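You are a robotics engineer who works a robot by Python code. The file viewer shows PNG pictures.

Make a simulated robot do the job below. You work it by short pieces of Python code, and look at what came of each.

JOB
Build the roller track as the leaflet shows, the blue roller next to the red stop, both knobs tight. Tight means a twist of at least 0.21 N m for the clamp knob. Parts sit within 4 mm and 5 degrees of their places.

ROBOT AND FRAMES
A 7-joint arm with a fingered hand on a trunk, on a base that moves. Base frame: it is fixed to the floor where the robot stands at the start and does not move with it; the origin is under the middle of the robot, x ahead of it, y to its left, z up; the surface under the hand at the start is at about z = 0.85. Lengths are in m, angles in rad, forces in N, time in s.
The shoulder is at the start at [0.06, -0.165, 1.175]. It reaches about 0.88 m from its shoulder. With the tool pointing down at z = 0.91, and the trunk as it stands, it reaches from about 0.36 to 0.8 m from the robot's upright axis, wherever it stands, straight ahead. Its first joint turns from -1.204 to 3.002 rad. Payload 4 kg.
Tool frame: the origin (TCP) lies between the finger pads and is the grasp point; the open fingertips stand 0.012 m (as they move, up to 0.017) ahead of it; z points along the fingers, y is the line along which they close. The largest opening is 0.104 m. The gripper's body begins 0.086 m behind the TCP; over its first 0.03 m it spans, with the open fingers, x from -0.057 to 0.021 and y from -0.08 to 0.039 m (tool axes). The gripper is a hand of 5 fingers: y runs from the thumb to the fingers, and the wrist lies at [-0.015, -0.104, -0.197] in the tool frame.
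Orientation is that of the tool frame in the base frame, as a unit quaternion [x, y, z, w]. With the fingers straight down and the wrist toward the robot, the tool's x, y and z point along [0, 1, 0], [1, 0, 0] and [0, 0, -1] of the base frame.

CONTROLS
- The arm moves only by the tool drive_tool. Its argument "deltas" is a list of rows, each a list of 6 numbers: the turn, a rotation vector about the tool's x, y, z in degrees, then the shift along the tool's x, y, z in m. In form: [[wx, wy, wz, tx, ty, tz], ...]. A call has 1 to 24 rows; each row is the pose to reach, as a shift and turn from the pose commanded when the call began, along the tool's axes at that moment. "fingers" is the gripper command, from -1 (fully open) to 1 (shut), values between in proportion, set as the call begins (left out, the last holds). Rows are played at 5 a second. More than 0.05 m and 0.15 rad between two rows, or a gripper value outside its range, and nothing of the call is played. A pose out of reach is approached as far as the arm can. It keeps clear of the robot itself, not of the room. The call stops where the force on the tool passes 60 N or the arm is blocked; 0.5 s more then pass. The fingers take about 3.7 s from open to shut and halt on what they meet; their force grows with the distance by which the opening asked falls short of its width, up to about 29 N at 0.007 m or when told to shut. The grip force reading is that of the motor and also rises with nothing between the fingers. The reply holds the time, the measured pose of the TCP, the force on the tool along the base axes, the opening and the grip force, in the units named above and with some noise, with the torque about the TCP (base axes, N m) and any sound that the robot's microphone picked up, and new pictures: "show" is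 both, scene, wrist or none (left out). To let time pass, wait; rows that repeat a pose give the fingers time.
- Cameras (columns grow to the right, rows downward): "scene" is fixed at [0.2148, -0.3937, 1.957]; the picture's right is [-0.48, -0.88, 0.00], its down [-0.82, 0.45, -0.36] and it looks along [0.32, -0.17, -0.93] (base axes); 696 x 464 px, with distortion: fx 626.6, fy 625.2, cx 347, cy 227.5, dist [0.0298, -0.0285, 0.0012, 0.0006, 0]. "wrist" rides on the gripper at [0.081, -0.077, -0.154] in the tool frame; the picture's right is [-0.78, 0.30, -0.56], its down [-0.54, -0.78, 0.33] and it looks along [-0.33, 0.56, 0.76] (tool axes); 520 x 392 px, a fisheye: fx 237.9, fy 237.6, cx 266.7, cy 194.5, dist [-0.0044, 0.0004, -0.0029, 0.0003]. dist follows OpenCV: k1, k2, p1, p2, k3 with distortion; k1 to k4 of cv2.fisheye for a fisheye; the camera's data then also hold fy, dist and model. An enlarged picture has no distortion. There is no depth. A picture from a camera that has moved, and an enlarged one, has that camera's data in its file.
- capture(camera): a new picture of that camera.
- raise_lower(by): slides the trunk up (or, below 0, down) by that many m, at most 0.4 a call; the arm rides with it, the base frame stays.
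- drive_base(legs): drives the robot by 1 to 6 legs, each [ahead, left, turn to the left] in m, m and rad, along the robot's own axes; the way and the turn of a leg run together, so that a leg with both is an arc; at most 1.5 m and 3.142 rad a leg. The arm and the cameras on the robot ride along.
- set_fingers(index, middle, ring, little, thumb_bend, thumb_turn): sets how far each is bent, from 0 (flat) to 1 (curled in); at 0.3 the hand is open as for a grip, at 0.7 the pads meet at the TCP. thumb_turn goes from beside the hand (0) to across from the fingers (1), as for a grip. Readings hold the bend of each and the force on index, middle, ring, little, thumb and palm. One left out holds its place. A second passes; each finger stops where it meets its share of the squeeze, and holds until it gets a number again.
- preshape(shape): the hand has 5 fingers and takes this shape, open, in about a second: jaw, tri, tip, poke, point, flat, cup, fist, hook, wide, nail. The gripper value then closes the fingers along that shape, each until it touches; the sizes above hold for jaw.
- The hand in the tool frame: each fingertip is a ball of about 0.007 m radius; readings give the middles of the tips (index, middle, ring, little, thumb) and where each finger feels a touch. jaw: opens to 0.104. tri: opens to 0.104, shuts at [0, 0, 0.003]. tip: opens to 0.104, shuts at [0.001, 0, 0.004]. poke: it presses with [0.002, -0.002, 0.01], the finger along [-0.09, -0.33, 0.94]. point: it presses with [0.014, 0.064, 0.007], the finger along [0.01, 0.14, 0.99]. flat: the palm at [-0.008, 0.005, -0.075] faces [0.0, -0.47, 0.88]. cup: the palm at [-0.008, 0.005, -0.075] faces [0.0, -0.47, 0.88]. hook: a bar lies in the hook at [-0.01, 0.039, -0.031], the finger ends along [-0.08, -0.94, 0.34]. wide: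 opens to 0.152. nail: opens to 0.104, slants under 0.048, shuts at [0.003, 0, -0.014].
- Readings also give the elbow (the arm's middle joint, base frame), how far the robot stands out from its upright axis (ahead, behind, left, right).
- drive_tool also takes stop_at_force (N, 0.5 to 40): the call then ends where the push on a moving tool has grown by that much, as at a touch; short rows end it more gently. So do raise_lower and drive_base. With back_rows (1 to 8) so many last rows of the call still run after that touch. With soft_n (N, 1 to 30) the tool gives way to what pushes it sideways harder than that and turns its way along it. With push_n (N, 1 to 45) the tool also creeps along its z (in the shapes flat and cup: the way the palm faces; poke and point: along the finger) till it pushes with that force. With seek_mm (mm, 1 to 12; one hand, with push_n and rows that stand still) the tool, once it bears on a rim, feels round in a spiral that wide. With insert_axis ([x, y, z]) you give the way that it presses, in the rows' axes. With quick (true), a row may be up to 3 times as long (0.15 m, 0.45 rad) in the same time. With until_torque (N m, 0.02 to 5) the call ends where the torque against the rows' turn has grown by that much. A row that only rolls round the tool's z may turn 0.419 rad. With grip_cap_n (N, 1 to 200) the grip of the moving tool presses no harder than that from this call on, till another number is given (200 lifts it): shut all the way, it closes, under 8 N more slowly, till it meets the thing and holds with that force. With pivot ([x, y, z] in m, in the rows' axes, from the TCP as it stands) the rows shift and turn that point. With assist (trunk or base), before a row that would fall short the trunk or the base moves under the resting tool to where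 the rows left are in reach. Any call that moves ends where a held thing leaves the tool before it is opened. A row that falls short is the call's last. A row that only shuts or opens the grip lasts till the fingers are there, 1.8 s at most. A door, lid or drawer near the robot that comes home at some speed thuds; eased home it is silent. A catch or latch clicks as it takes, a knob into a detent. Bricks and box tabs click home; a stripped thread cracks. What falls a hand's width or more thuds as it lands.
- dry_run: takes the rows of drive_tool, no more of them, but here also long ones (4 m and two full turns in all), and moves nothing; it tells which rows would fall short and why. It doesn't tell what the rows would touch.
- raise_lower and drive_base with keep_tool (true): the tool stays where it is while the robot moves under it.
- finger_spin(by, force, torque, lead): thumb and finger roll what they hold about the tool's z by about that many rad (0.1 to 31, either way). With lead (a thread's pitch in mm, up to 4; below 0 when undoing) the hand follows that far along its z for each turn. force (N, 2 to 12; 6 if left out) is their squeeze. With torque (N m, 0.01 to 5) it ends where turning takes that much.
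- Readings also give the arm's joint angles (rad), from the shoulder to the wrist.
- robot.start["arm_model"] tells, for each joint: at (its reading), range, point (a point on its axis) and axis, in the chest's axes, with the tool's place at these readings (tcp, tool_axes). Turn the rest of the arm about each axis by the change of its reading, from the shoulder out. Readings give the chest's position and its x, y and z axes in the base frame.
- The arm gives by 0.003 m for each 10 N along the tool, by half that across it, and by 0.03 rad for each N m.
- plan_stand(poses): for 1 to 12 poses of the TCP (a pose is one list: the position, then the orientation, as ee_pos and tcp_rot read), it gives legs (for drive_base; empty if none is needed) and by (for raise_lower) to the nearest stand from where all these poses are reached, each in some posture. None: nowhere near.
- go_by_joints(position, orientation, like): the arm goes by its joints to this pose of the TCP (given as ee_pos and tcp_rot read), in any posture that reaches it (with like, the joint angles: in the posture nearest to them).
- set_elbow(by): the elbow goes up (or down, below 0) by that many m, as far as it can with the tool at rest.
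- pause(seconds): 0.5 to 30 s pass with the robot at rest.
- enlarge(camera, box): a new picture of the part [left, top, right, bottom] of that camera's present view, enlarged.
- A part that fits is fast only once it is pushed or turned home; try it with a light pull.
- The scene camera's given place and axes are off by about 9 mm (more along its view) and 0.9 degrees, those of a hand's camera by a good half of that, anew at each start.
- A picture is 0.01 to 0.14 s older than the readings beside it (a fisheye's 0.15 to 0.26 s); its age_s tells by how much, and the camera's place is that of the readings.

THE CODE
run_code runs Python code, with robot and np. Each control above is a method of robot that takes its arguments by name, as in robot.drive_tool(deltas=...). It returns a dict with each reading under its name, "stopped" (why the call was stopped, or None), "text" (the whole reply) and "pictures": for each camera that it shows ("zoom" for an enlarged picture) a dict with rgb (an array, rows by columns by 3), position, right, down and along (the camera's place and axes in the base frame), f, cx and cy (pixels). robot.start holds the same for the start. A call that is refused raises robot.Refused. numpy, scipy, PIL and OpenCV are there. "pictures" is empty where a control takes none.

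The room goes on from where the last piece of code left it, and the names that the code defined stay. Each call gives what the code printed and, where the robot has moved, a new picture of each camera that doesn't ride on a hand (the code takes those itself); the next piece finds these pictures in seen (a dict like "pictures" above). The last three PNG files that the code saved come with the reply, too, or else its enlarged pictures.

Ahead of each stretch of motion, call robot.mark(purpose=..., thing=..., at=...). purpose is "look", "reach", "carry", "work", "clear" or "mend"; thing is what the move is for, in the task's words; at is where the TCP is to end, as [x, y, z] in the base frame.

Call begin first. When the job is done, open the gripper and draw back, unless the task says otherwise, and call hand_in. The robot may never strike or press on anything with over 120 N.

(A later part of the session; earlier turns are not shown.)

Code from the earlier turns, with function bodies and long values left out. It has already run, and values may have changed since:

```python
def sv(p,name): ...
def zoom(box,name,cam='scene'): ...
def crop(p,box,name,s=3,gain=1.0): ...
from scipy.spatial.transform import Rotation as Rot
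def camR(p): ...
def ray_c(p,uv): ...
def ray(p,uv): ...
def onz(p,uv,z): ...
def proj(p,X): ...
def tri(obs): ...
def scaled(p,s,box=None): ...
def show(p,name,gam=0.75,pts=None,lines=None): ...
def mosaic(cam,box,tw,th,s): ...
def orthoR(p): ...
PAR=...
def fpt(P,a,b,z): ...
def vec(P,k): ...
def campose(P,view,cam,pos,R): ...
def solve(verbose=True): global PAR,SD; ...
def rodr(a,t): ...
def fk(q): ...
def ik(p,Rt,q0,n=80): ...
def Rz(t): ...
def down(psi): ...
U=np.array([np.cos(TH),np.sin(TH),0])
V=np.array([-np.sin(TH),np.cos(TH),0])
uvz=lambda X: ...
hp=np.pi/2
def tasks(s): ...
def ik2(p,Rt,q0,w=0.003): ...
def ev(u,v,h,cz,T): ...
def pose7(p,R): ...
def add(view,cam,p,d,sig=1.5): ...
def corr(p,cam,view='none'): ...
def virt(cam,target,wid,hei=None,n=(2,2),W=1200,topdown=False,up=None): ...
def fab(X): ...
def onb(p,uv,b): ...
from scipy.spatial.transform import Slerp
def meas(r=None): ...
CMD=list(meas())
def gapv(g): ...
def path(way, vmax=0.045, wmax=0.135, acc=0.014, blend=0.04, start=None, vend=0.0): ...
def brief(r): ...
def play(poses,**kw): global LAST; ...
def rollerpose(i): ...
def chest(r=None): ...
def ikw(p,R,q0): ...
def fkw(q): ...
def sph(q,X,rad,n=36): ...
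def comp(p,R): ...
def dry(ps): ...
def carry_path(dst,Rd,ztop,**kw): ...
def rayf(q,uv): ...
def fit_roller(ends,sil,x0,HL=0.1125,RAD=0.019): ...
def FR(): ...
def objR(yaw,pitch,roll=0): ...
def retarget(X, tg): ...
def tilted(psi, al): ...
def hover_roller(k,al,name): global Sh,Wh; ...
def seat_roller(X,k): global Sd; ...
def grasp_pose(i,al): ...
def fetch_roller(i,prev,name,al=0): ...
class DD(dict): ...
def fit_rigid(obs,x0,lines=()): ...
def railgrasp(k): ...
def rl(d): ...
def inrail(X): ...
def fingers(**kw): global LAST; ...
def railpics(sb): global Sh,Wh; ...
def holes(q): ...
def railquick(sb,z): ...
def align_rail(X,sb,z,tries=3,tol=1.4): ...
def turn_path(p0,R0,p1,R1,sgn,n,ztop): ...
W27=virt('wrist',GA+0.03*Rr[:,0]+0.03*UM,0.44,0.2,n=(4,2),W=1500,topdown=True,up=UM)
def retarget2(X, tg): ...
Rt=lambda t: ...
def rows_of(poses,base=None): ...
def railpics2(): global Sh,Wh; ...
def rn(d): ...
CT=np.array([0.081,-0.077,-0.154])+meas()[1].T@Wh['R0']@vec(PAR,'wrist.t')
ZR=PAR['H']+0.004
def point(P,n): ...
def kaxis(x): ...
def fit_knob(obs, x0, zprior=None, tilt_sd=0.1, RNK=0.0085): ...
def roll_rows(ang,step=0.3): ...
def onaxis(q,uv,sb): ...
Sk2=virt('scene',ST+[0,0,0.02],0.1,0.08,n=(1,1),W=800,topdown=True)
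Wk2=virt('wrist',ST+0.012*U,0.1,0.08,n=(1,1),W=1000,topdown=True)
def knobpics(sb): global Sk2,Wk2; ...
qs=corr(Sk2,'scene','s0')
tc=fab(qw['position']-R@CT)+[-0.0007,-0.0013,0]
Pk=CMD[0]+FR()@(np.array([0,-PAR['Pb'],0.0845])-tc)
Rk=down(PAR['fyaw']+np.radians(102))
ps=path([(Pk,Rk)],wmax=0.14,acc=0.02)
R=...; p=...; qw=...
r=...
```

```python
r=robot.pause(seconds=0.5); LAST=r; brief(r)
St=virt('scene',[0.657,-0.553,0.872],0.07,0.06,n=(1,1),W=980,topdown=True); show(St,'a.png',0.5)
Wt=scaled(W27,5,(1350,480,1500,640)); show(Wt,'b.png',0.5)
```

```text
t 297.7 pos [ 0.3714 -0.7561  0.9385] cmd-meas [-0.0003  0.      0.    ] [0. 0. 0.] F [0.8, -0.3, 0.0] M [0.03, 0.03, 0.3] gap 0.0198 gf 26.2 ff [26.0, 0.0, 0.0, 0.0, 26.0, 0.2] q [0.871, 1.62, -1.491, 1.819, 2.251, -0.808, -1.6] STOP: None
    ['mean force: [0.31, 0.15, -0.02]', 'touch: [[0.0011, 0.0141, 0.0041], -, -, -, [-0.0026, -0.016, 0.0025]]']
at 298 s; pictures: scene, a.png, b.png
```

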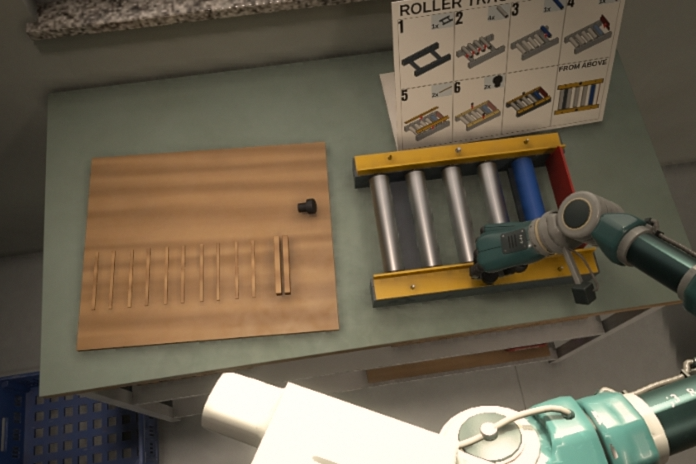

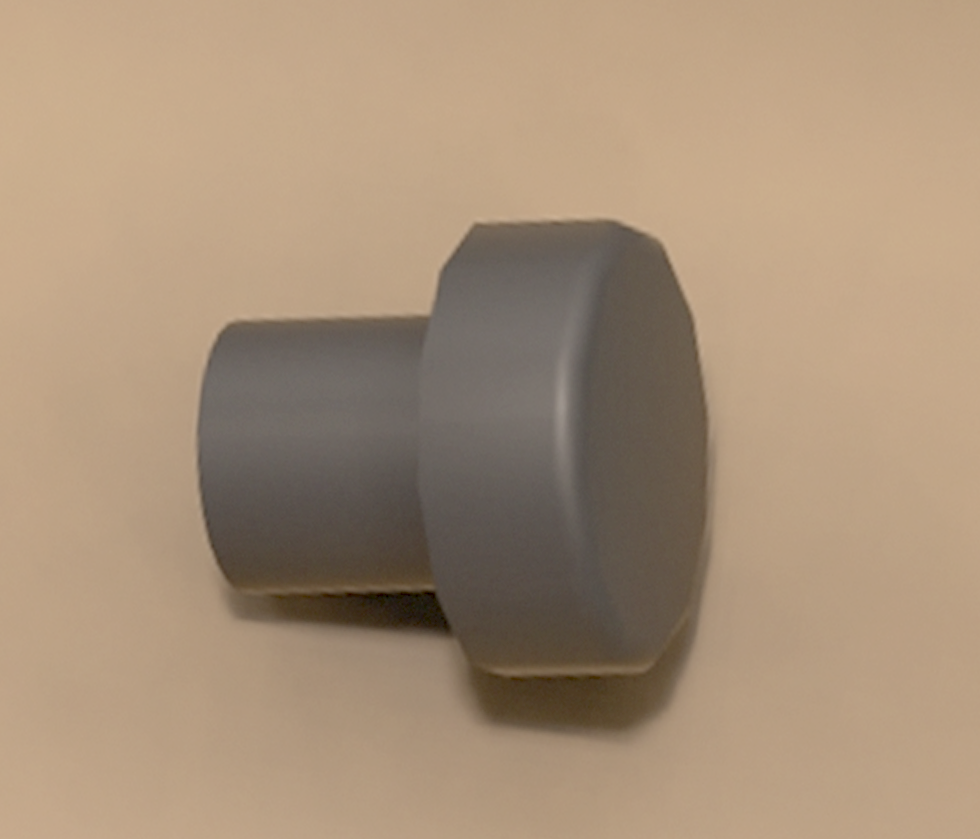

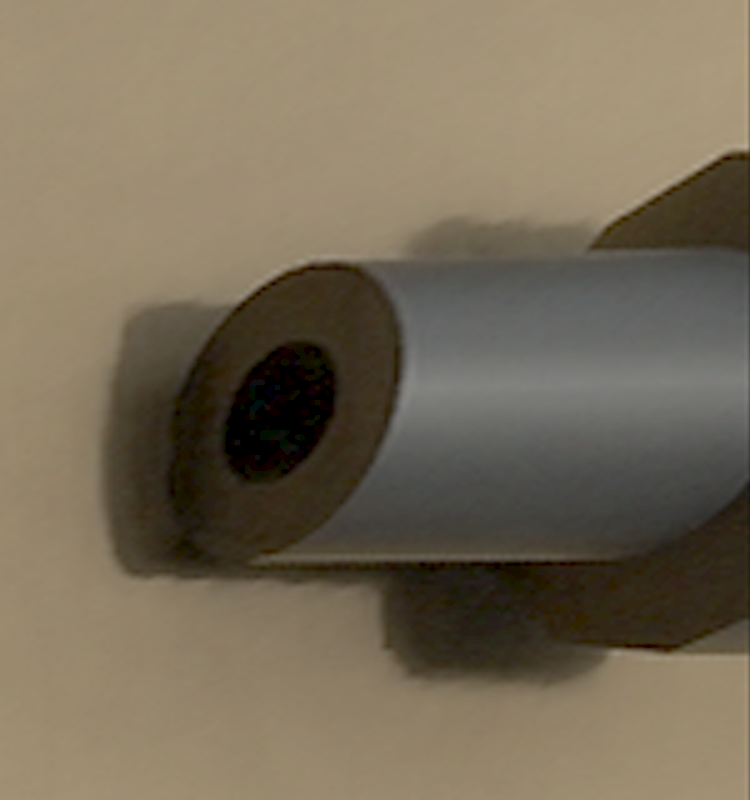

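```python
qs=corr(St,'scene','s0'); qw=corr(Wt,'wrist','w27')
B0,e=tri([(qs,(238,457)),(qw,(283,412))]); print(B0,e,B0[2]-PAR['z_m'])
el=np.radians(17.5); B0=onz(qs,(238,457),PAR['z_m']+0.009*np.cos(el)); T0=onz(qs,(630,445),B0[2]+0.0295*np.sin(el)); ax=(T0-B0)/np.linalg.norm(T0-B0); print(np.linalg.norm(T0-B0),ax,fab(B0),fab(T0))
HC=B0+ax*0.0243; psk=np.arctan2(ax[1],ax[0])+hp; print(HC,psk)
al=np.radians(28); Rt1=down(psk)@rodr([0,1,0],al); print('tool z',Rt1[:,2],'angle to knob axis',np.degrees(np.arccos(-Rt1[:,2]@ax)))
TIP=np.array([0.0003,0,0.0037]); G1=HC-Rt1@TIP
ps2=PAR['fyaw']+np.radians(60); Rt2=down(ps2)@rodr([0,1,0],al-(hp-el)); HC2=np.array([*(HC+0.02*V)[:2],PAR['z_m']+0.0243]); G2=HC2-Rt2@TIP
p0,R0=CMD
ps=path([(p0+[0,0,0.03],R0),(G1+[0,0,0.085],Rt1),(G1+[0,0,0.03],Rt1)],blend=0.025,acc=0.012); print(len(ps)); dry(ps+[(G1,Rt1)])
SF=fpt(PAR,0,PAR['Pb'],0.094)
for a in(90,75,60):
    print(a,end=' '); dry(ps[::3]+[(G1,Rt1),(G2+[0,0,0.02],Rt2),(G2,Rt2),(G2,down(ps2)),(G2+[0,0,0.1],down(ps2)),(SF+[0,0,0.03],down(PAR['fyaw']+np.radians(a))),(SF-[0,0,0.01],down(PAR['fyaw']+np.radians(a)))]+[(SF-[0,0,0.01],down(PAR['fyaw']+np.radians(b))) for b in(30,0,-30,-60,-90)])
```

```text
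[ 0.6665 -0.5366  0.8689] [0.0003, 0.0003] 0.00891688326750606
0.029805367966948267 [-0.4414 -0.8465  0.2976] [-0.3118  0.067   0.0157] [-0.2835  0.064   0.0245]
[ 0.6563 -0.5574  0.8758] -0.48069248247112917
tool z [ 0.2171  0.4163 -0.8829] angle to knob axis 44.68499231051719
17
every row is in reach
90 every row is in reach
75 every row is in reach
60 every row is in reach
at 298 s; pictures: scene
```

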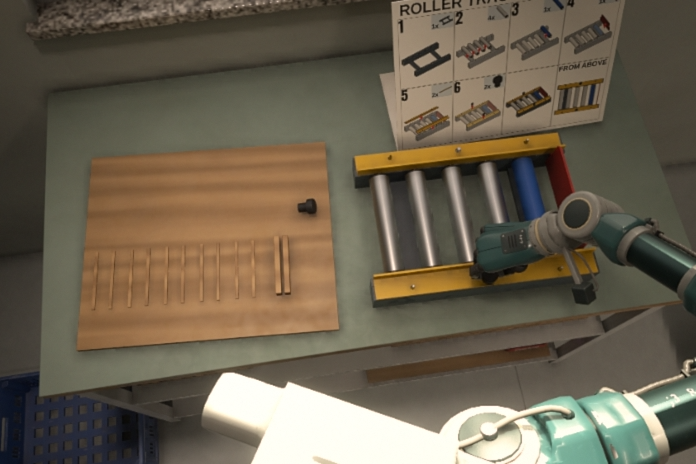

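```python
robot.mark(purpose='clear',thing='first knob',at=[float(x) for x in CMD[0]])
r=play([tuple(CMD)],fingers=gapv(0.044)); print(r['fingertips'])
if max(r['finger forces'])<1:
    robot.mark(purpose='mend',thing='second knob, tipped over',at=[float(x) for x in G1])
    ps=path([(p0+[0,0,0.035],R0),(G1+[0,0,0.085],Rt1),(G1+[0,0,0.025],Rt1)],blend=0.025,acc=0.012)
    r=play(ps+ps[-1:]*2); print(r['fingertips'])
    Wk=virt('wrist',HC,0.2,0.16,n=(2,2),W=1100,topdown=True); show(Wk,'a.png',0.6)
    Sk=virt('scene',HC-0.04*V,0.24,0.2,n=(2,2),W=1000,topdown=True); show(Sk,'b.png',0.6)
```

```text
t 299.2 pos [ 0.371  -0.756   0.9387] cmd-meas [ 0.0001 -0.0001 -0.0002] [-0.001   0.0043  0.0107] F [-0.3, 0.7, 0.5] M [-0.03, 0.01, -0.04] gap 0.0445 gf 0.1 ff [0.0, 0.0, 0.1, 0.0, 0.0, 0.0] q [0.871, 1.623, -1.492, 1.822, 2.253, -0.801, -1.593] STOP: None
    ['mean force: [0.0, 0.06, -0.54]', "joints allow a turn about the tool's z of: [0.698, -2.443]"]
[[0.0002, 0.0289, 0.0039], [-0.0082, -0.0039, -0.0481], [-0.0258, -0.006, -0.0566], [-0.0369, -0.0079, -0.064], [0.0003, -0.0306, 0.003]]
t 303.4 pos [ 0.6573 -0.5597  0.9045] cmd-meas [-0.0019  0.0005 -0.0006] [-0.0001  0.0046  0.0032] F [-0.7, 0.4, 0.2] M [-0.02, -0.02, -0.02] gap 0.0445 gf 0.1 ff [0.0, 0.1, 0.1, 0.1, 0.1, 0.1] q [0.709, 0.84, -1.192, 1.745, 0.382, -0.766, 1.599] STOP: None
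    ['mean force: [-0.13, 0.12, 0.06]', "joints allow a turn about the tool's z of: [2.443, -6.109]"]
[[0.0002, 0.0289, 0.0039], [-0.0088, -0.0038, -0.0473], [-0.0252, -0.0068, -0.0556], [-0.0357, -0.0086, -0.0617], [0.0003, -0.0306, 0.003]]
at 303 s; pictures: scene, a.png, b.png
```

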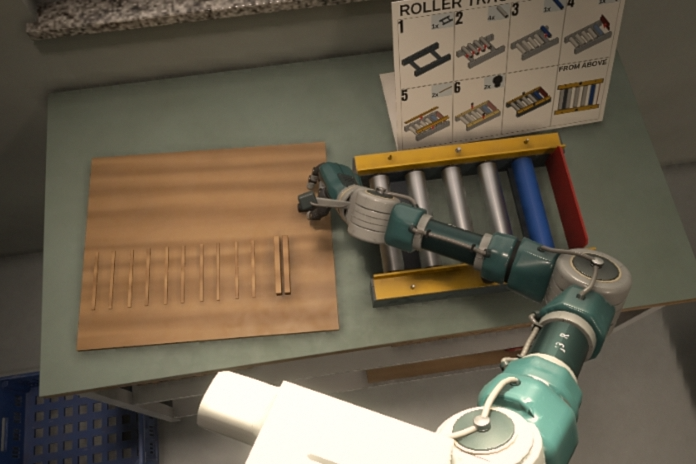

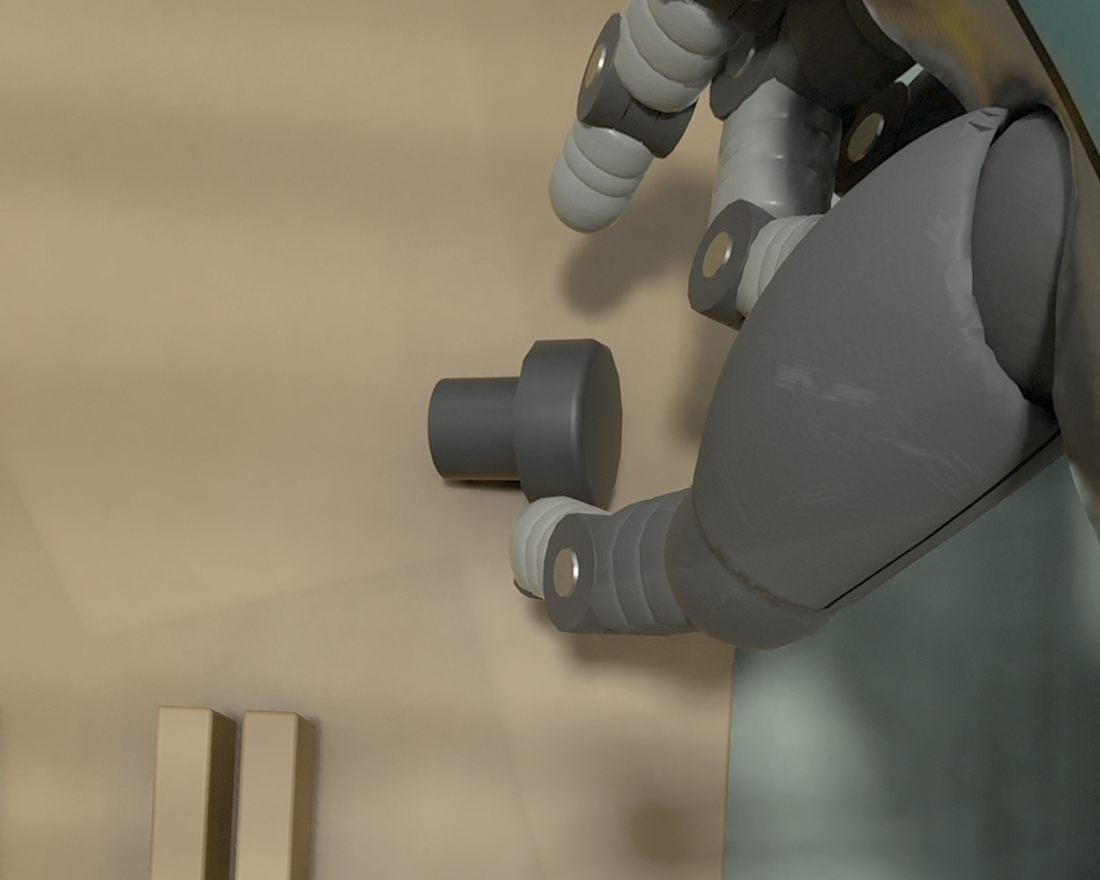

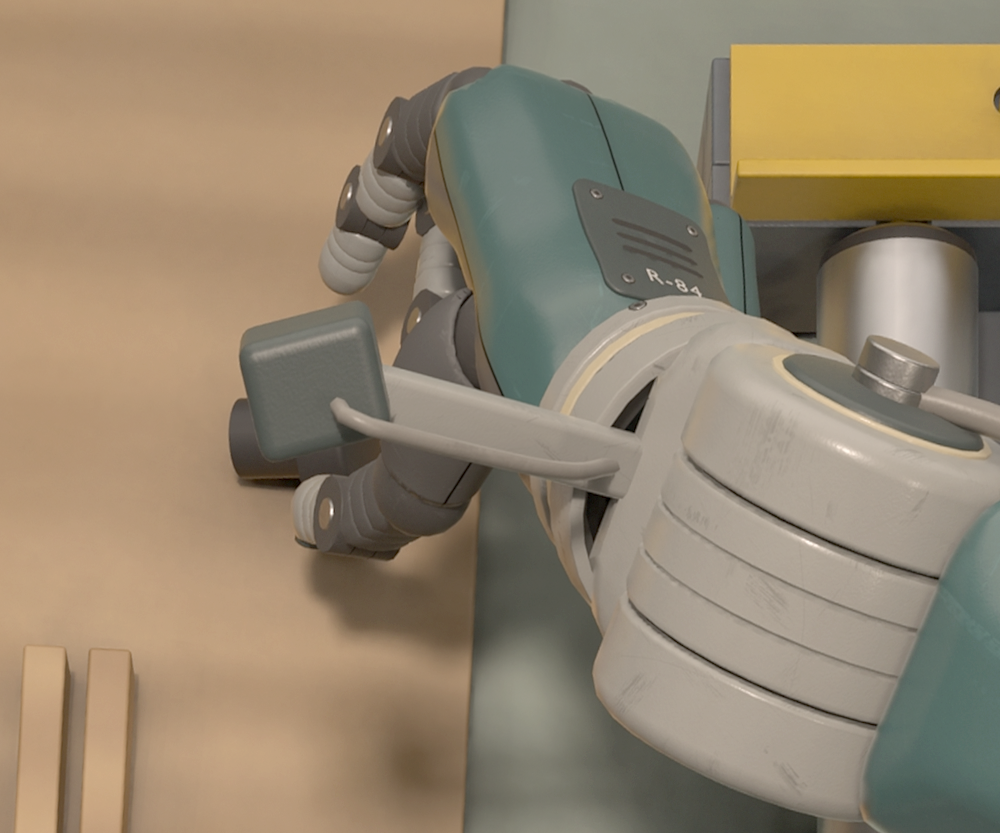

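```python
qw=corr(Wk,'wrist'); qs=corr(Sk,'scene','s0'); p,R=meas(); pt=qw['position']-R@CT; Rd=down(psk)
hc=onz(qw,(570,427),HC[2]); print('head by wrist',Rd.T@(hc-HC))
vis={}
for nm,uv,us,k in(('index',(588,193),(345,267),0),('thumb',(558,545),(322,507),4)):
    tp=pt+R@np.array(LAST['fingertips'][k]); vis[nm]=onz(qw,uv,tp[2])-hc; print(nm,Rd.T@vis[nm],Rd.T@(tp-hc),Rd.T@(onz(qs,us,tp[2])-HC))
d=-(vis['index']+vis['thumb'])/2; print(d)
if np.abs(d[:2]).max()<0.006:
    ps=path([(CMD[0]+[d[0],d[1],-0.008],Rt1),(CMD[0]+d,Rt1)],vmax=0.006,acc=0.004,blend=0.003)
    r=play(ps,stop_at_force=3)
    if not r['stopped']:
        r=play([tuple(CMD)]*2,fingers=1,grip_cap_n=8); print(r['fingertips'])
    Wk=virt('wrist',HC,0.1,0.08,n=(1,1),W=1000,topdown=True); show(Wk,'a.png',0.6)
```

```text
head by wrist [-0.0009  0.0016  0.    ]
index [ 0.0012  0.0284 -0.0251] [ 0.0012  0.0304 -0.0251] [ 0.0006  0.029  -0.0251]
thumb [-0.0001 -0.029  -0.0257] [ 0.0011 -0.0291 -0.0257] [-0.0001 -0.0283 -0.0257]
[ 0.     -0.0006 -0.0254]
t 305.0 pos [ 0.6573 -0.5615  0.8782] cmd-meas [-0.0019  0.0017  0.0004] [0.0019 0.0013 0.0027] F [0.4, 0.4, 0.1] M [-0.01, 0.02, -0.01] gap 0.0445 gf 0.1 ff [0.1, 0.0, 0.1, 0.0, 0.1, 0.0] q [0.689, 0.81, -1.215, 1.674, 0.34, -0.709, 1.62] STOP: None
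    ["joints allow a turn about the tool's z of: [2.793, -5.934]"]
t 306.7 pos [ 0.6572 -0.5615  0.8785] cmd-meas [-0.0018  0.0017  0.0001] [0.0019 0.0013 0.0027] F [0.0, -0.8, 0.0] M [0.05, -0.01, -0.01] gap 0.0242 gf 8.3 ff [7.0, 0.0, 0.0, 0.0, 6.9, 0.0] q [0.689, 0.81, -1.215, 1.674, 0.34, -0.709, 1.62] STOP: None
    ['mean force: [0.05, -0.01, -0.05]', 'touch: [[0.0009, 0.0144, 0.0031], -, -, -, [0.0012, -0.0154, 0.0027]]', "joints allow a turn about the tool's z of: [2.793, -5.934]"]
[[0.0002, 0.0187, 0.0037], [-0.0094, -0.0043, -0.0536], [-0.0243, -0.0082, -0.061], [-0.0362, -0.0072, -0.0678], [-0.0007, -0.0194, 0.0023]]
at 307 s; pictures: scene, a.png
```

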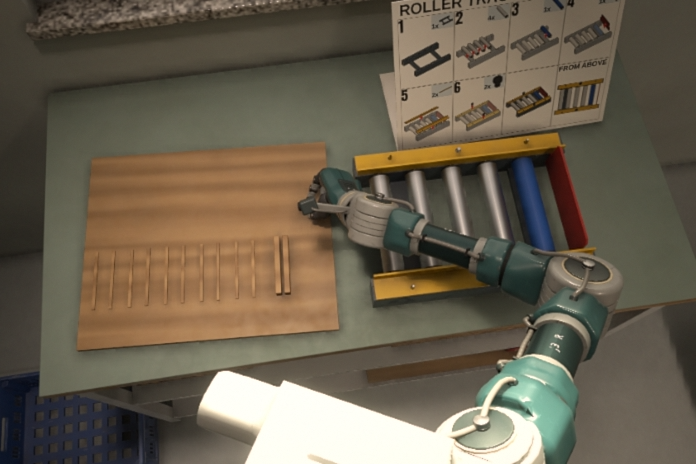

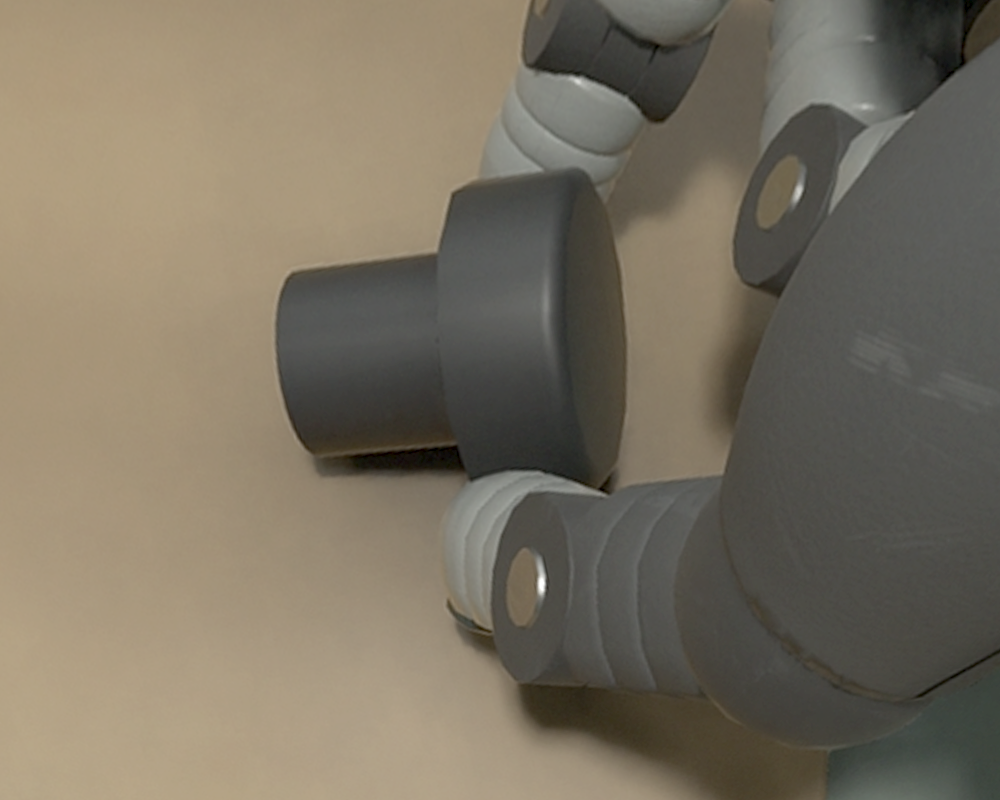

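```python
qw=corr(Wk,'wrist'); p,R=meas(); b0=onz(qw,(305,363),B0[2]); t0=onz(qw,(590,328),T0[2]); axt=R.T@(t0-b0)/np.linalg.norm(t0-b0); print(np.linalg.norm(t0-b0),axt)
def upright(Rg,axt):
    a=Rg@axt; v=np.cross(a,[0,0,1]); return rodr(v/np.linalg.norm(v),np.arcsin(np.linalg.norm(v)))@Rg
Rt2=upright(down(ps2)@rodr([0,1,0],al-(hp-el)),axt)
p0,R0=CMD; mid=Slerp([0,1],Rot.from_matrix([R0,Rt2]))
ps=path([(p0+[0,0,0.022],mid(0.04).as_matrix()),(G2+[0,0,0.02],mid(0.8).as_matrix()),(G2+[0,0,0.007],Rt2)],vmax=0.03,wmax=0.14,acc=0.008,blend=0.015); print(len(ps))
if dry(ps):
    robot.mark(purpose='mend',thing='second knob, stand it upright',at=[float(x) for x in G2])
    r=play(ps+ps[-1:]*2); print(r['fingertips'])
    Wk=virt('wrist',HC2,0.08,0.08,n=(1,1),W=900,up=[0,0,1]); show(Wk,'a.png',0.6)
    Sk=virt('scene',HC2,0.1,0.08,n=(1,1),W=900,topdown=True); show(Sk,'b.png',0.6)
```

```text
0.030797970519480494 [-0.7072  0.0935 -0.7009]
16
every row is in reach
t 310.5 pos [ 0.6648 -0.5388  0.8956] cmd-meas [-0.0027  0.0019 -0.0014] [0.0024 0.0029 0.0102] F [0.6, -0.2, -0.2] M [0.01, 0.03, -0.01] gap 0.0242 gf 7.8 ff [6.9, 0.0, 0.0, 0.1, 6.9, 0.0] q [0.953, 0.682, -1.686, 1.766, -0.211, -0.972, 0.717] STOP: None
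    ['mean force: [0.25, -0.12, -0.57]', 'touch: [[0.0016, 0.0146, 0.0026], -, -, -, [0.0004, -0.0153, 0.0025]]', "joints allow a turn about the tool's z of: [3.142, -4.014]"]
[[0.0002, 0.0187, 0.0037], [-0.0082, -0.0034, -0.0584], [-0.0255, -0.0045, -0.0665], [-0.0369, -0.0059, -0.0713], [-0.0007, -0.0194, 0.0023]]
at 311 s; pictures: scene, a.png, b.png
```

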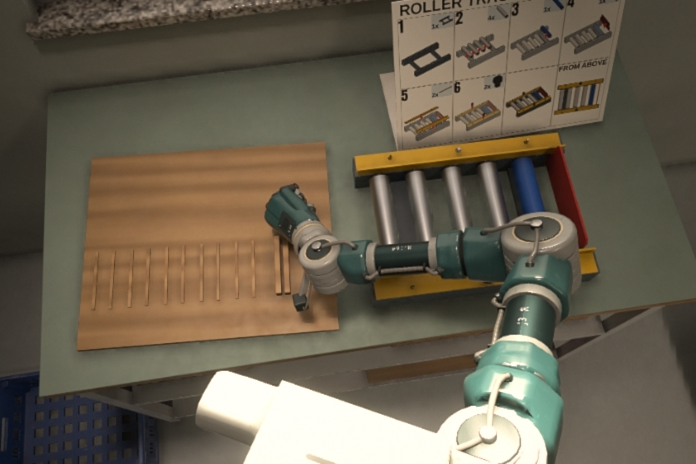

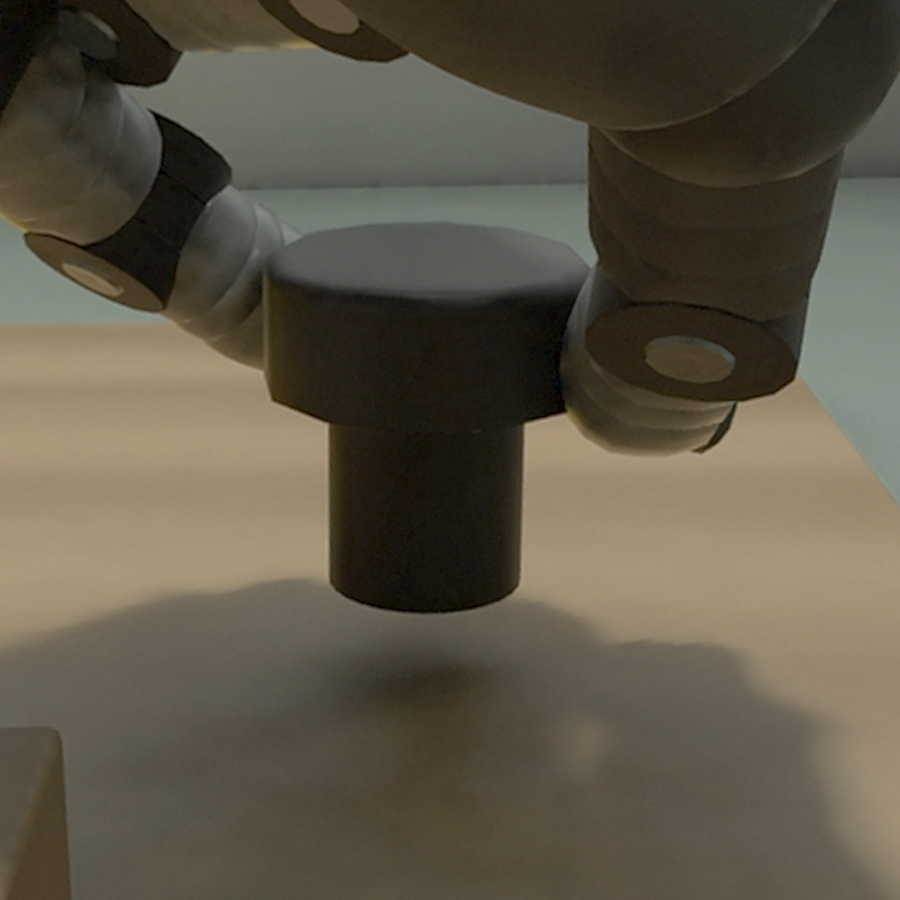

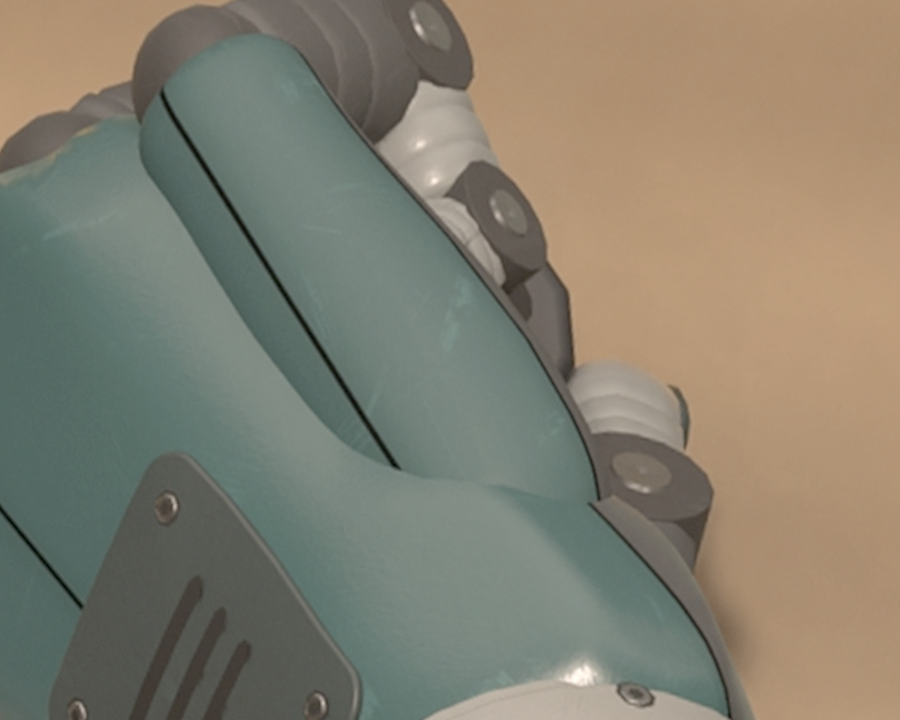

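```python
qw=corr(Wk,'wrist'); p,R=meas(); pt=qw['position']-R@CT; print('elev',np.degrees(np.arcsin(-ray(qw,(428,263))[1][2])),'bottom over mat',(pt+R@TIP)[2]-0.0243-PAR['z_m'])
p0,R0=CMD; z0=meas()[0][2]
ds=(0.002,0.004,0.0055,0.0067,0.0077,0.0085,0.0093,0.010)
r=play([(p0-[0,0,d],R0) for d in ds],stop_at_force=2); dz=z0-meas()[0][2]; print('sank',dz)
if r['stopped']: CMD[:]=[p0-[0,0,dz],R0]
Wk=virt('wrist',HC2,0.08,0.08,n=(1,1),W=900,up=[0,0,1]); show(Wk,'a.png',0.6)
```

```text
elev 11.362144252102068 bottom over mat 0.007277987626159277
t 312.5 pos [ 0.6638 -0.539   0.8891] cmd-meas [0. 0. 0.] [0. 0. 0.] F [0.6, -0.5, 0.3] M [0.03, 0.03, 0.0] gap 0.0241 gf 7.5 ff [7.5, 0.0, 0.0, 0.0, 7.0, 0.0] q [0.935, 0.675, -1.684, 1.745, -0.229, -0.962, 0.728] STOP: stopped in row 7: the force on the tool changed by as much as was asked; the commanded pose now lies on the row's line, as far along as the tool got
    ['touch: [[0.0008, 0.0144, 0.0032], -, -, -, [0.0004, -0.0148, 0.0031]]', "joints allow a turn about the tool's z of: [3.142, -4.014]", "stopped in row 7: the force on the tool changed by as much as was asked; the commanded pose now lies on the row's line, as far along as the tool got"]
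sank 0.00649999999999995
at 313 s; pictures: scene, a.png
```

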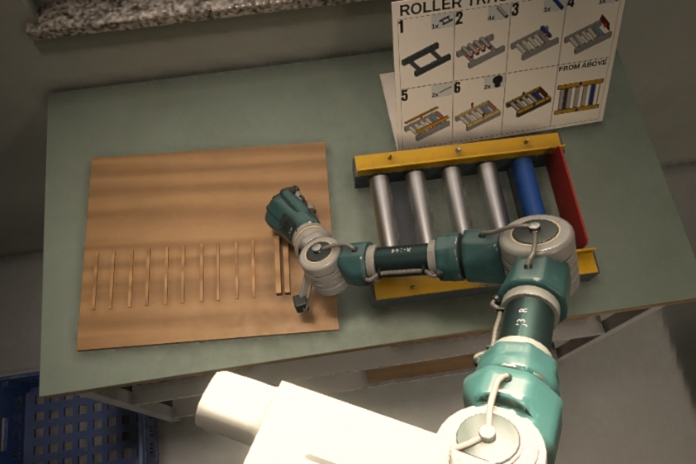

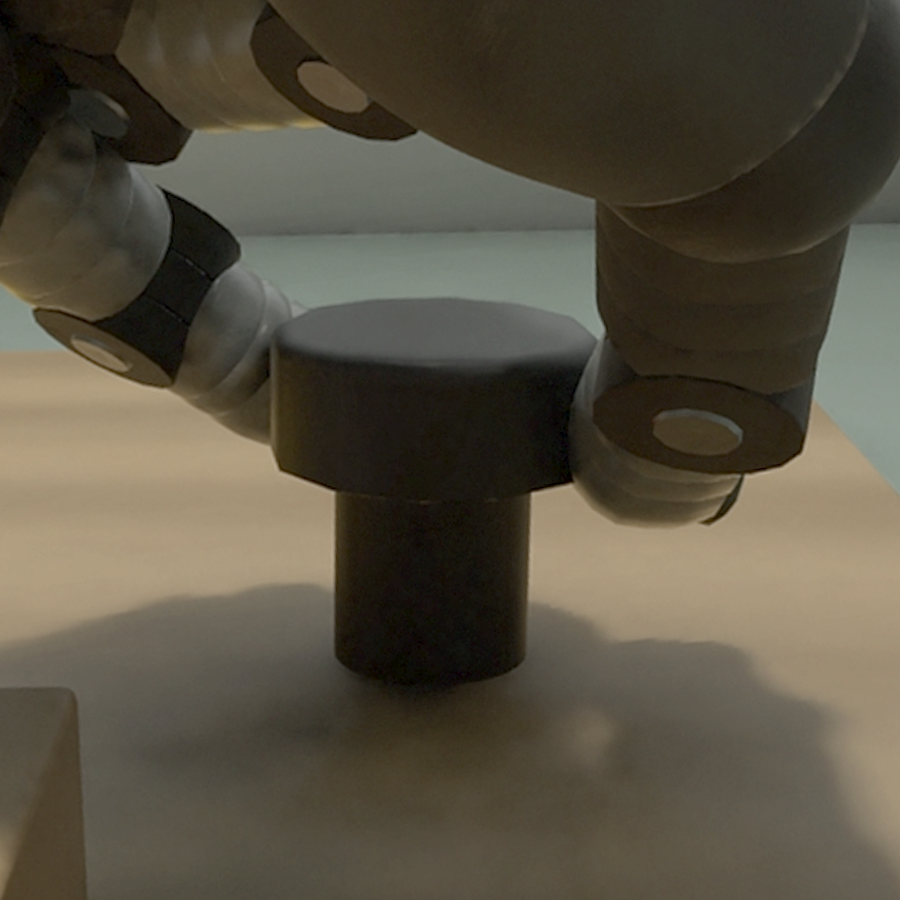

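```python
r=play([tuple(CMD)],fingers=gapv(0.042))
p0,R0=CMD; tc=p0+R0@TIP; psi=np.arctan2(R0[1,1],R0[0,1]); Rk=down(psi); print(np.degrees(psi-PAR['fyaw']))
robot.mark(purpose='reach',thing='second knob',at=[float(x) for x in tc-Rk@TIP])
ps=path([(tc-Rk@TIP+[0,0,0.001],Rk)],wmax=0.14,acc=0.018)
if dry(ps):
    r=play(ps+ps[-1:]*2); print(r['fingertips'])
    Wk=virt('wrist',HC2,0.14,0.12,n=(1,1),W=1000,topdown=True); show(Wk,'a.png',0.6)
    Sk=virt('scene',HC2,0.14,0.11,n=(1,1),W=900,topdown=True); show(Sk,'b.png',0.6)
```

```text
t 314.2 pos [ 0.6641 -0.5388  0.8887] cmd-meas [-0.002   0.0019 -0.001 ] [0.0024 0.0029 0.0102] F [-0.7, 0.1, -0.4] M [-0.06, 0.01, 0.0] gap 0.0401 gf 0.1 ff [0.1, 0.0, 0.1, 0.1, 0.0, 0.0] q [0.935, 0.674, -1.684, 1.744, -0.23, -0.962, 0.728] STOP: None
    ['mean force: [-0.18, 0.18, 0.18]', "joints allow a turn about the tool's z of: [3.142, -4.014]"]
60.03543753322035
every row is in reach
t 316.6 pos [ 0.6663 -0.5416  0.8901] cmd-meas [-0.0023  0.0027 -0.0006] [-0.0009  0.0027  0.0076] F [-1.0, -0.8, -0.3] M [-0.01, 0.0, -0.01] gap 0.0401 gf 0.0 ff [0.0, 0.0, 0.1, 0.0, 0.0, 0.0] q [1.382, 0.686, -2.012, 1.471, 1.487, -0.356, -0.047] STOP: None
    ['mean force: [-0.13, -0.02, -0.28]', "joints allow a turn about the tool's z of: [0.0, 0.0]"]
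[[-0.0006, 0.0278, 0.0032], [-0.0074, -0.0035, -0.047], [-0.0251, -0.0068, -0.0559], [-0.0364, -0.0075, -0.0614], [-0.0005, -0.0281, 0.0025]]
at 317 s; pictures: scene, a.png, b.png
```

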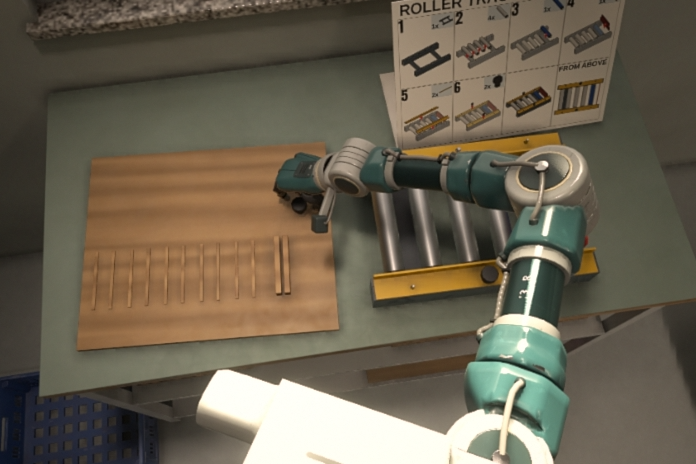

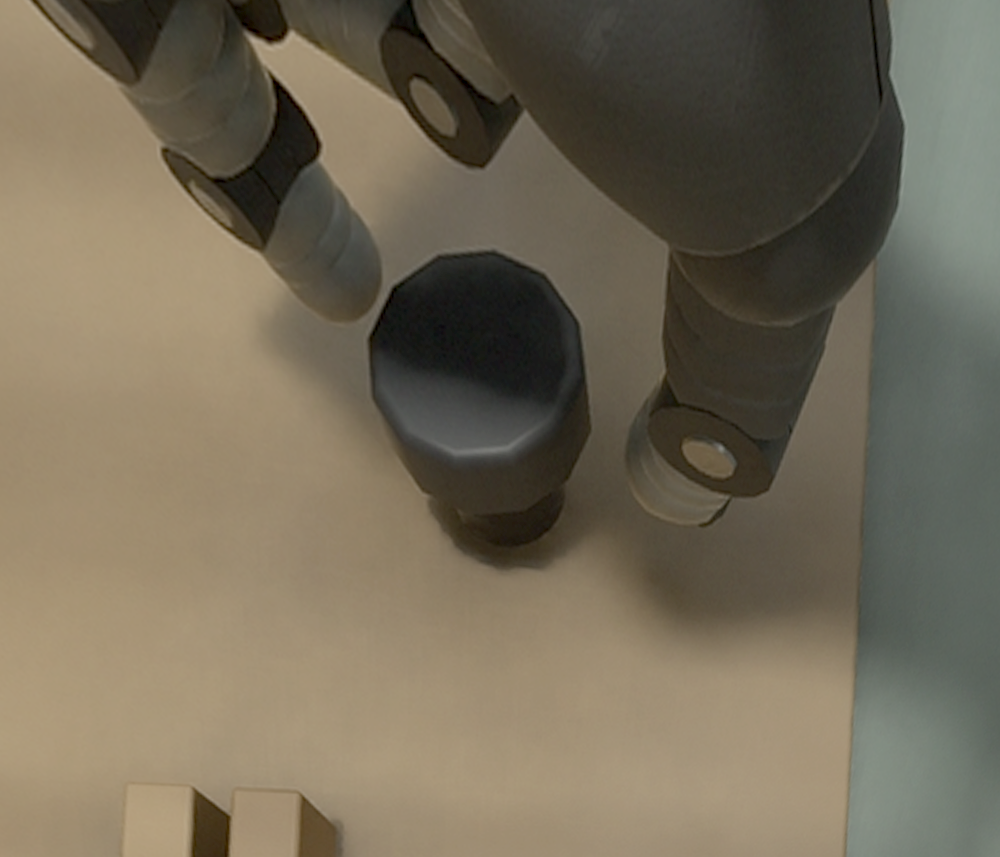

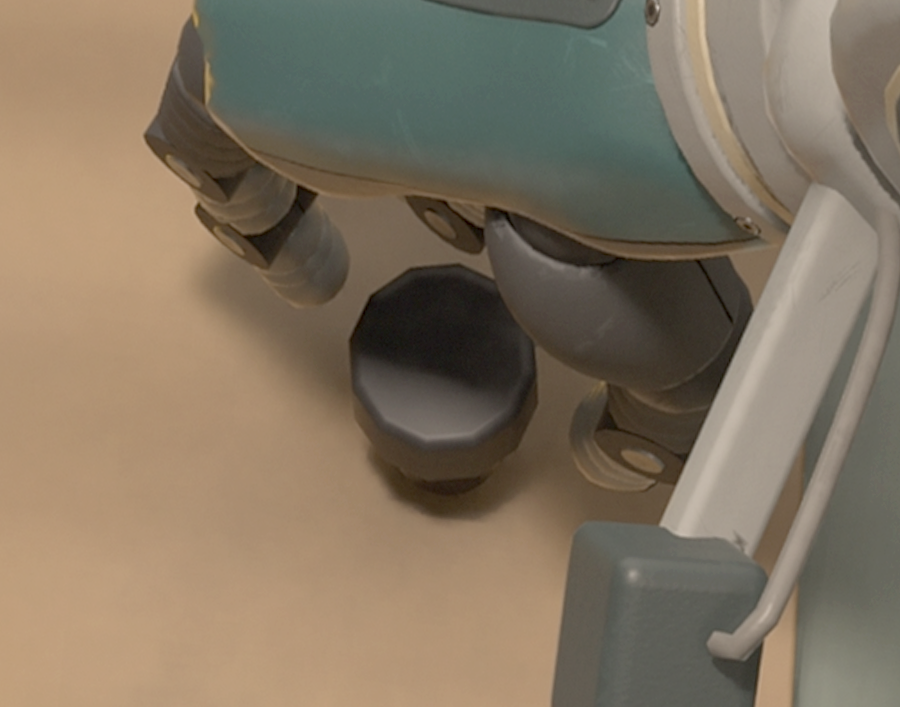

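```python
qw=corr(Wk,'wrist'); qs=corr(Sk,'scene','s0')
kt=tri([(qw,(476,357)),(qs,(443,357))])[0]; ti=tri([(qw,(338,279)),(qs,(309,268))])[0]; th=tri([(qw,(681,470)),(qs,(617,443))])[0]
print(kt,Rk.T@(ti-kt),Rk.T@(th-kt))
p,R=meas(); pt=qw['position']-R@CT; k2=onz(qw,(476,357),PAR['z_k']-0.0005); print('tcp by cam',Rk.T@(pt-k2))
d=k2-pt-Rk@np.array([0,-0.0004,0]); d[2]=np.clip(PAR['z_k']-0.0015-pt[2],-0.003,0.003); print(d)
if np.abs(d).max()<0.005:
    r=play([(CMD[0]+d,Rk)])
    r=play([tuple(CMD)]*2,fingers=1,grip_cap_n=8); print(r['fingertips'])
    Wk0=virt('wrist',k2,0.1,0.08,n=(1,1),W=1000,topdown=True); show(Wk0,'c.png',0.55); Pk0=meas()
    if 0.02<r['finger_gap']<0.032 and r['finger forces'][0]>4:
        Rn=down(PAR['fyaw']+np.radians(80)); ST=fpt(PAR,0,PAR['Pb'],PAR['H']+PAR['Hs']); dst=ST+[0,0,0.0275]
        ps=carry_path(dst+[0,0,0.008],Rn,dst[2]+0.03,blend=0.015,acc=0.01); print(len(ps))
        if dry(ps):
            robot.mark(purpose='carry',thing='second knob',at=[float(x) for x in dst])
            r=play(ps+ps[-1:]*2); print(r['fingertips'])
            Wk=virt('wrist',ST+0.02*U,0.1,0.09,n=(1,1),W=1000,topdown=True); show(Wk,'a.png',0.55)
            Sk=virt('scene',ST+[0,0,0.02],0.1,0.08,n=(1,1),W=800,topdown=True); show(Sk,'b.png',0.55)
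```

```text
[ 0.6632 -0.5372  0.8955] [-0.0055  0.0278  0.0107] [-0.0051 -0.0282  0.0085]
tcp by cam [-0.0032 -0.0009  0.0001]
[-0.001   0.0033 -0.0009]
t 317.2 pos [ 0.6657 -0.5382  0.8876] cmd-meas [-0.0027  0.0027  0.0011] [0.0009 0.0018 0.0076] F [1.1, -0.6, 0.2] M [0.01, -0.01, -0.02] gap 0.0401 gf 0.0 ff [0.0, 0.0, 0.0, 0.0, 0.0, 0.0] q [1.379, 0.679, -2.014, 1.473, 1.463, -0.353, -0.019] STOP: None
    ["joints allow a turn about the tool's z of: [0.0, 0.0]"]
t 318.9 pos [ 0.6657 -0.5383  0.8879] cmd-meas [-0.0027  0.0028  0.0008] [0.0009 0.0018 0.0076] F [-0.1, 0.8, -0.7] M [-0.01, 0.0, 0.01] gap 0.0239 gf 8.2 ff [7.4, 0.0, 0.0, 0.1, 7.4, 0.0] q [1.379, 0.679, -2.014, 1.475, 1.461, -0.353, -0.017] STOP: None
    ['mean force: [-0.01, -0.17, -0.19]', 'touch: [[0.0012, 0.0129, 0.0037], -, -, -, [0.0007, -0.0159, 0.0033]]', "joints allow a turn about the tool's z of: [0.0, 0.0]"]
[[0.0, 0.0181, 0.0039], [-0.008, -0.0045, -0.0559], [-0.0252, -0.0068, -0.0623], [-0.0363, -0.0077, -0.0682], [0.001, -0.0222, 0.0033]]
14
every row is in reach
t 322.8 pos [ 0.6084 -0.8477  0.9537] cmd-meas [ 0.0007 -0.0014 -0.0003] [0.0005 0.0019 0.0124] F [0.3, 0.5, -1.0] M [0.03, -0.03, -0.03] gap 0.0238 gf 8.1 ff [7.4, 0.0, 0.0, 0.0, 7.4, 0.0] q [1.257, 0.946, -1.602, 0.782, 2.332, -1.196, -1.641] STOP: None
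    ['mean force: [-0.05, 0.16, -0.2]', 'touch: [[0.0007, 0.0136, 0.0038], -, -, -, [0.0016, -0.0164, 0.0024]]', "joints allow a turn about the tool's z of: [0.873, -0.349]"]
[[0.0, 0.0181, 0.0039], [-0.0084, -0.0015, -0.0588], [-0.0244, -0.0045, -0.065], [-0.0376, -0.0055, -0.07], [0.001, -0.0222, 0.0033]]
at 323 s; pictures: scene, c.png, a.png, b.png
```

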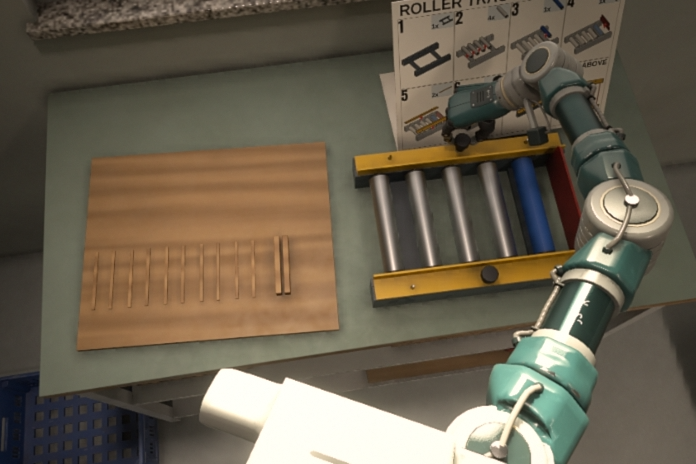

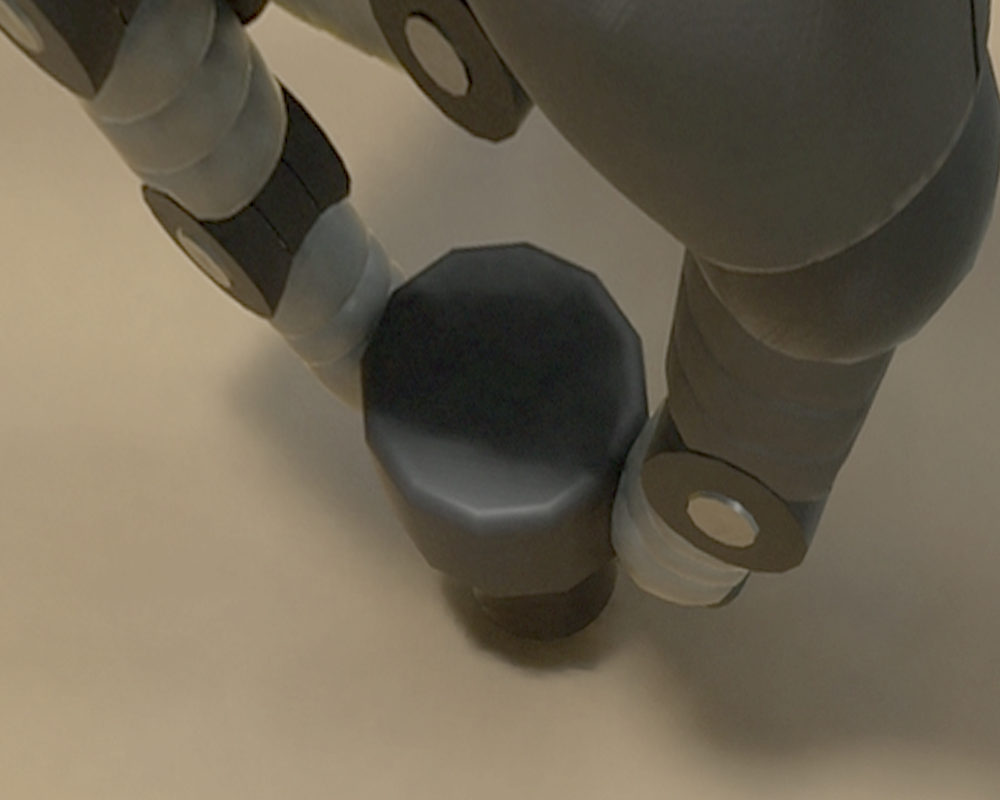

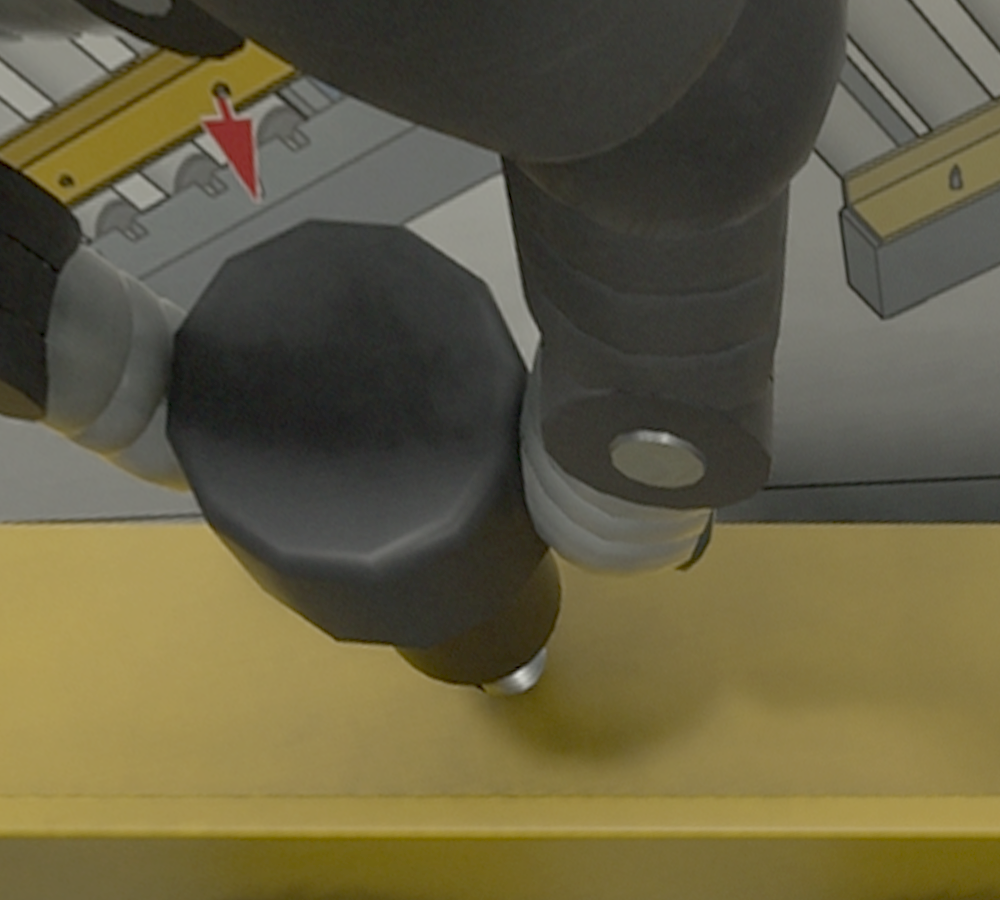

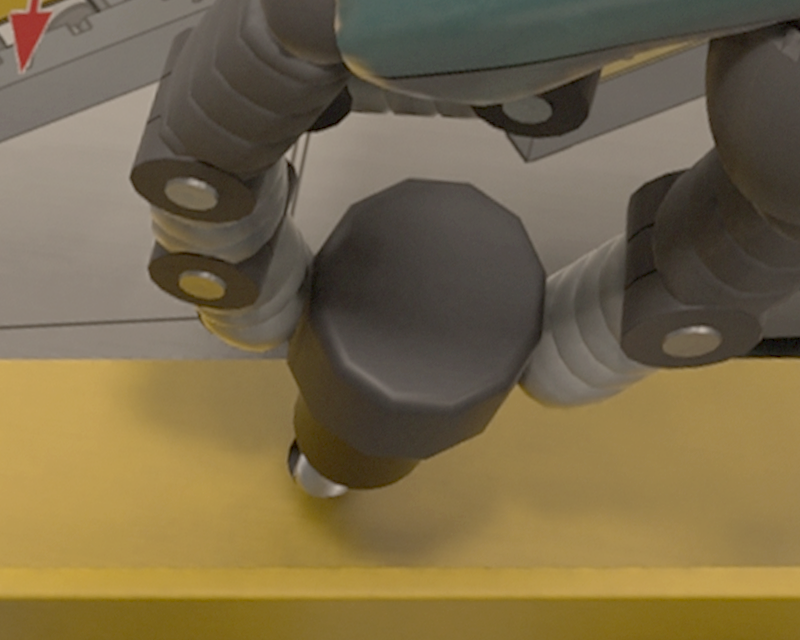

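```python
Ww=virt('wrist',fpt(PAR,0.0,0.125,0.06),0.44,0.10,n=(4,1),W=1500,topdown=True); show(Ww,'a.png')
```

```text
at 323 s; pictures: a.png
```

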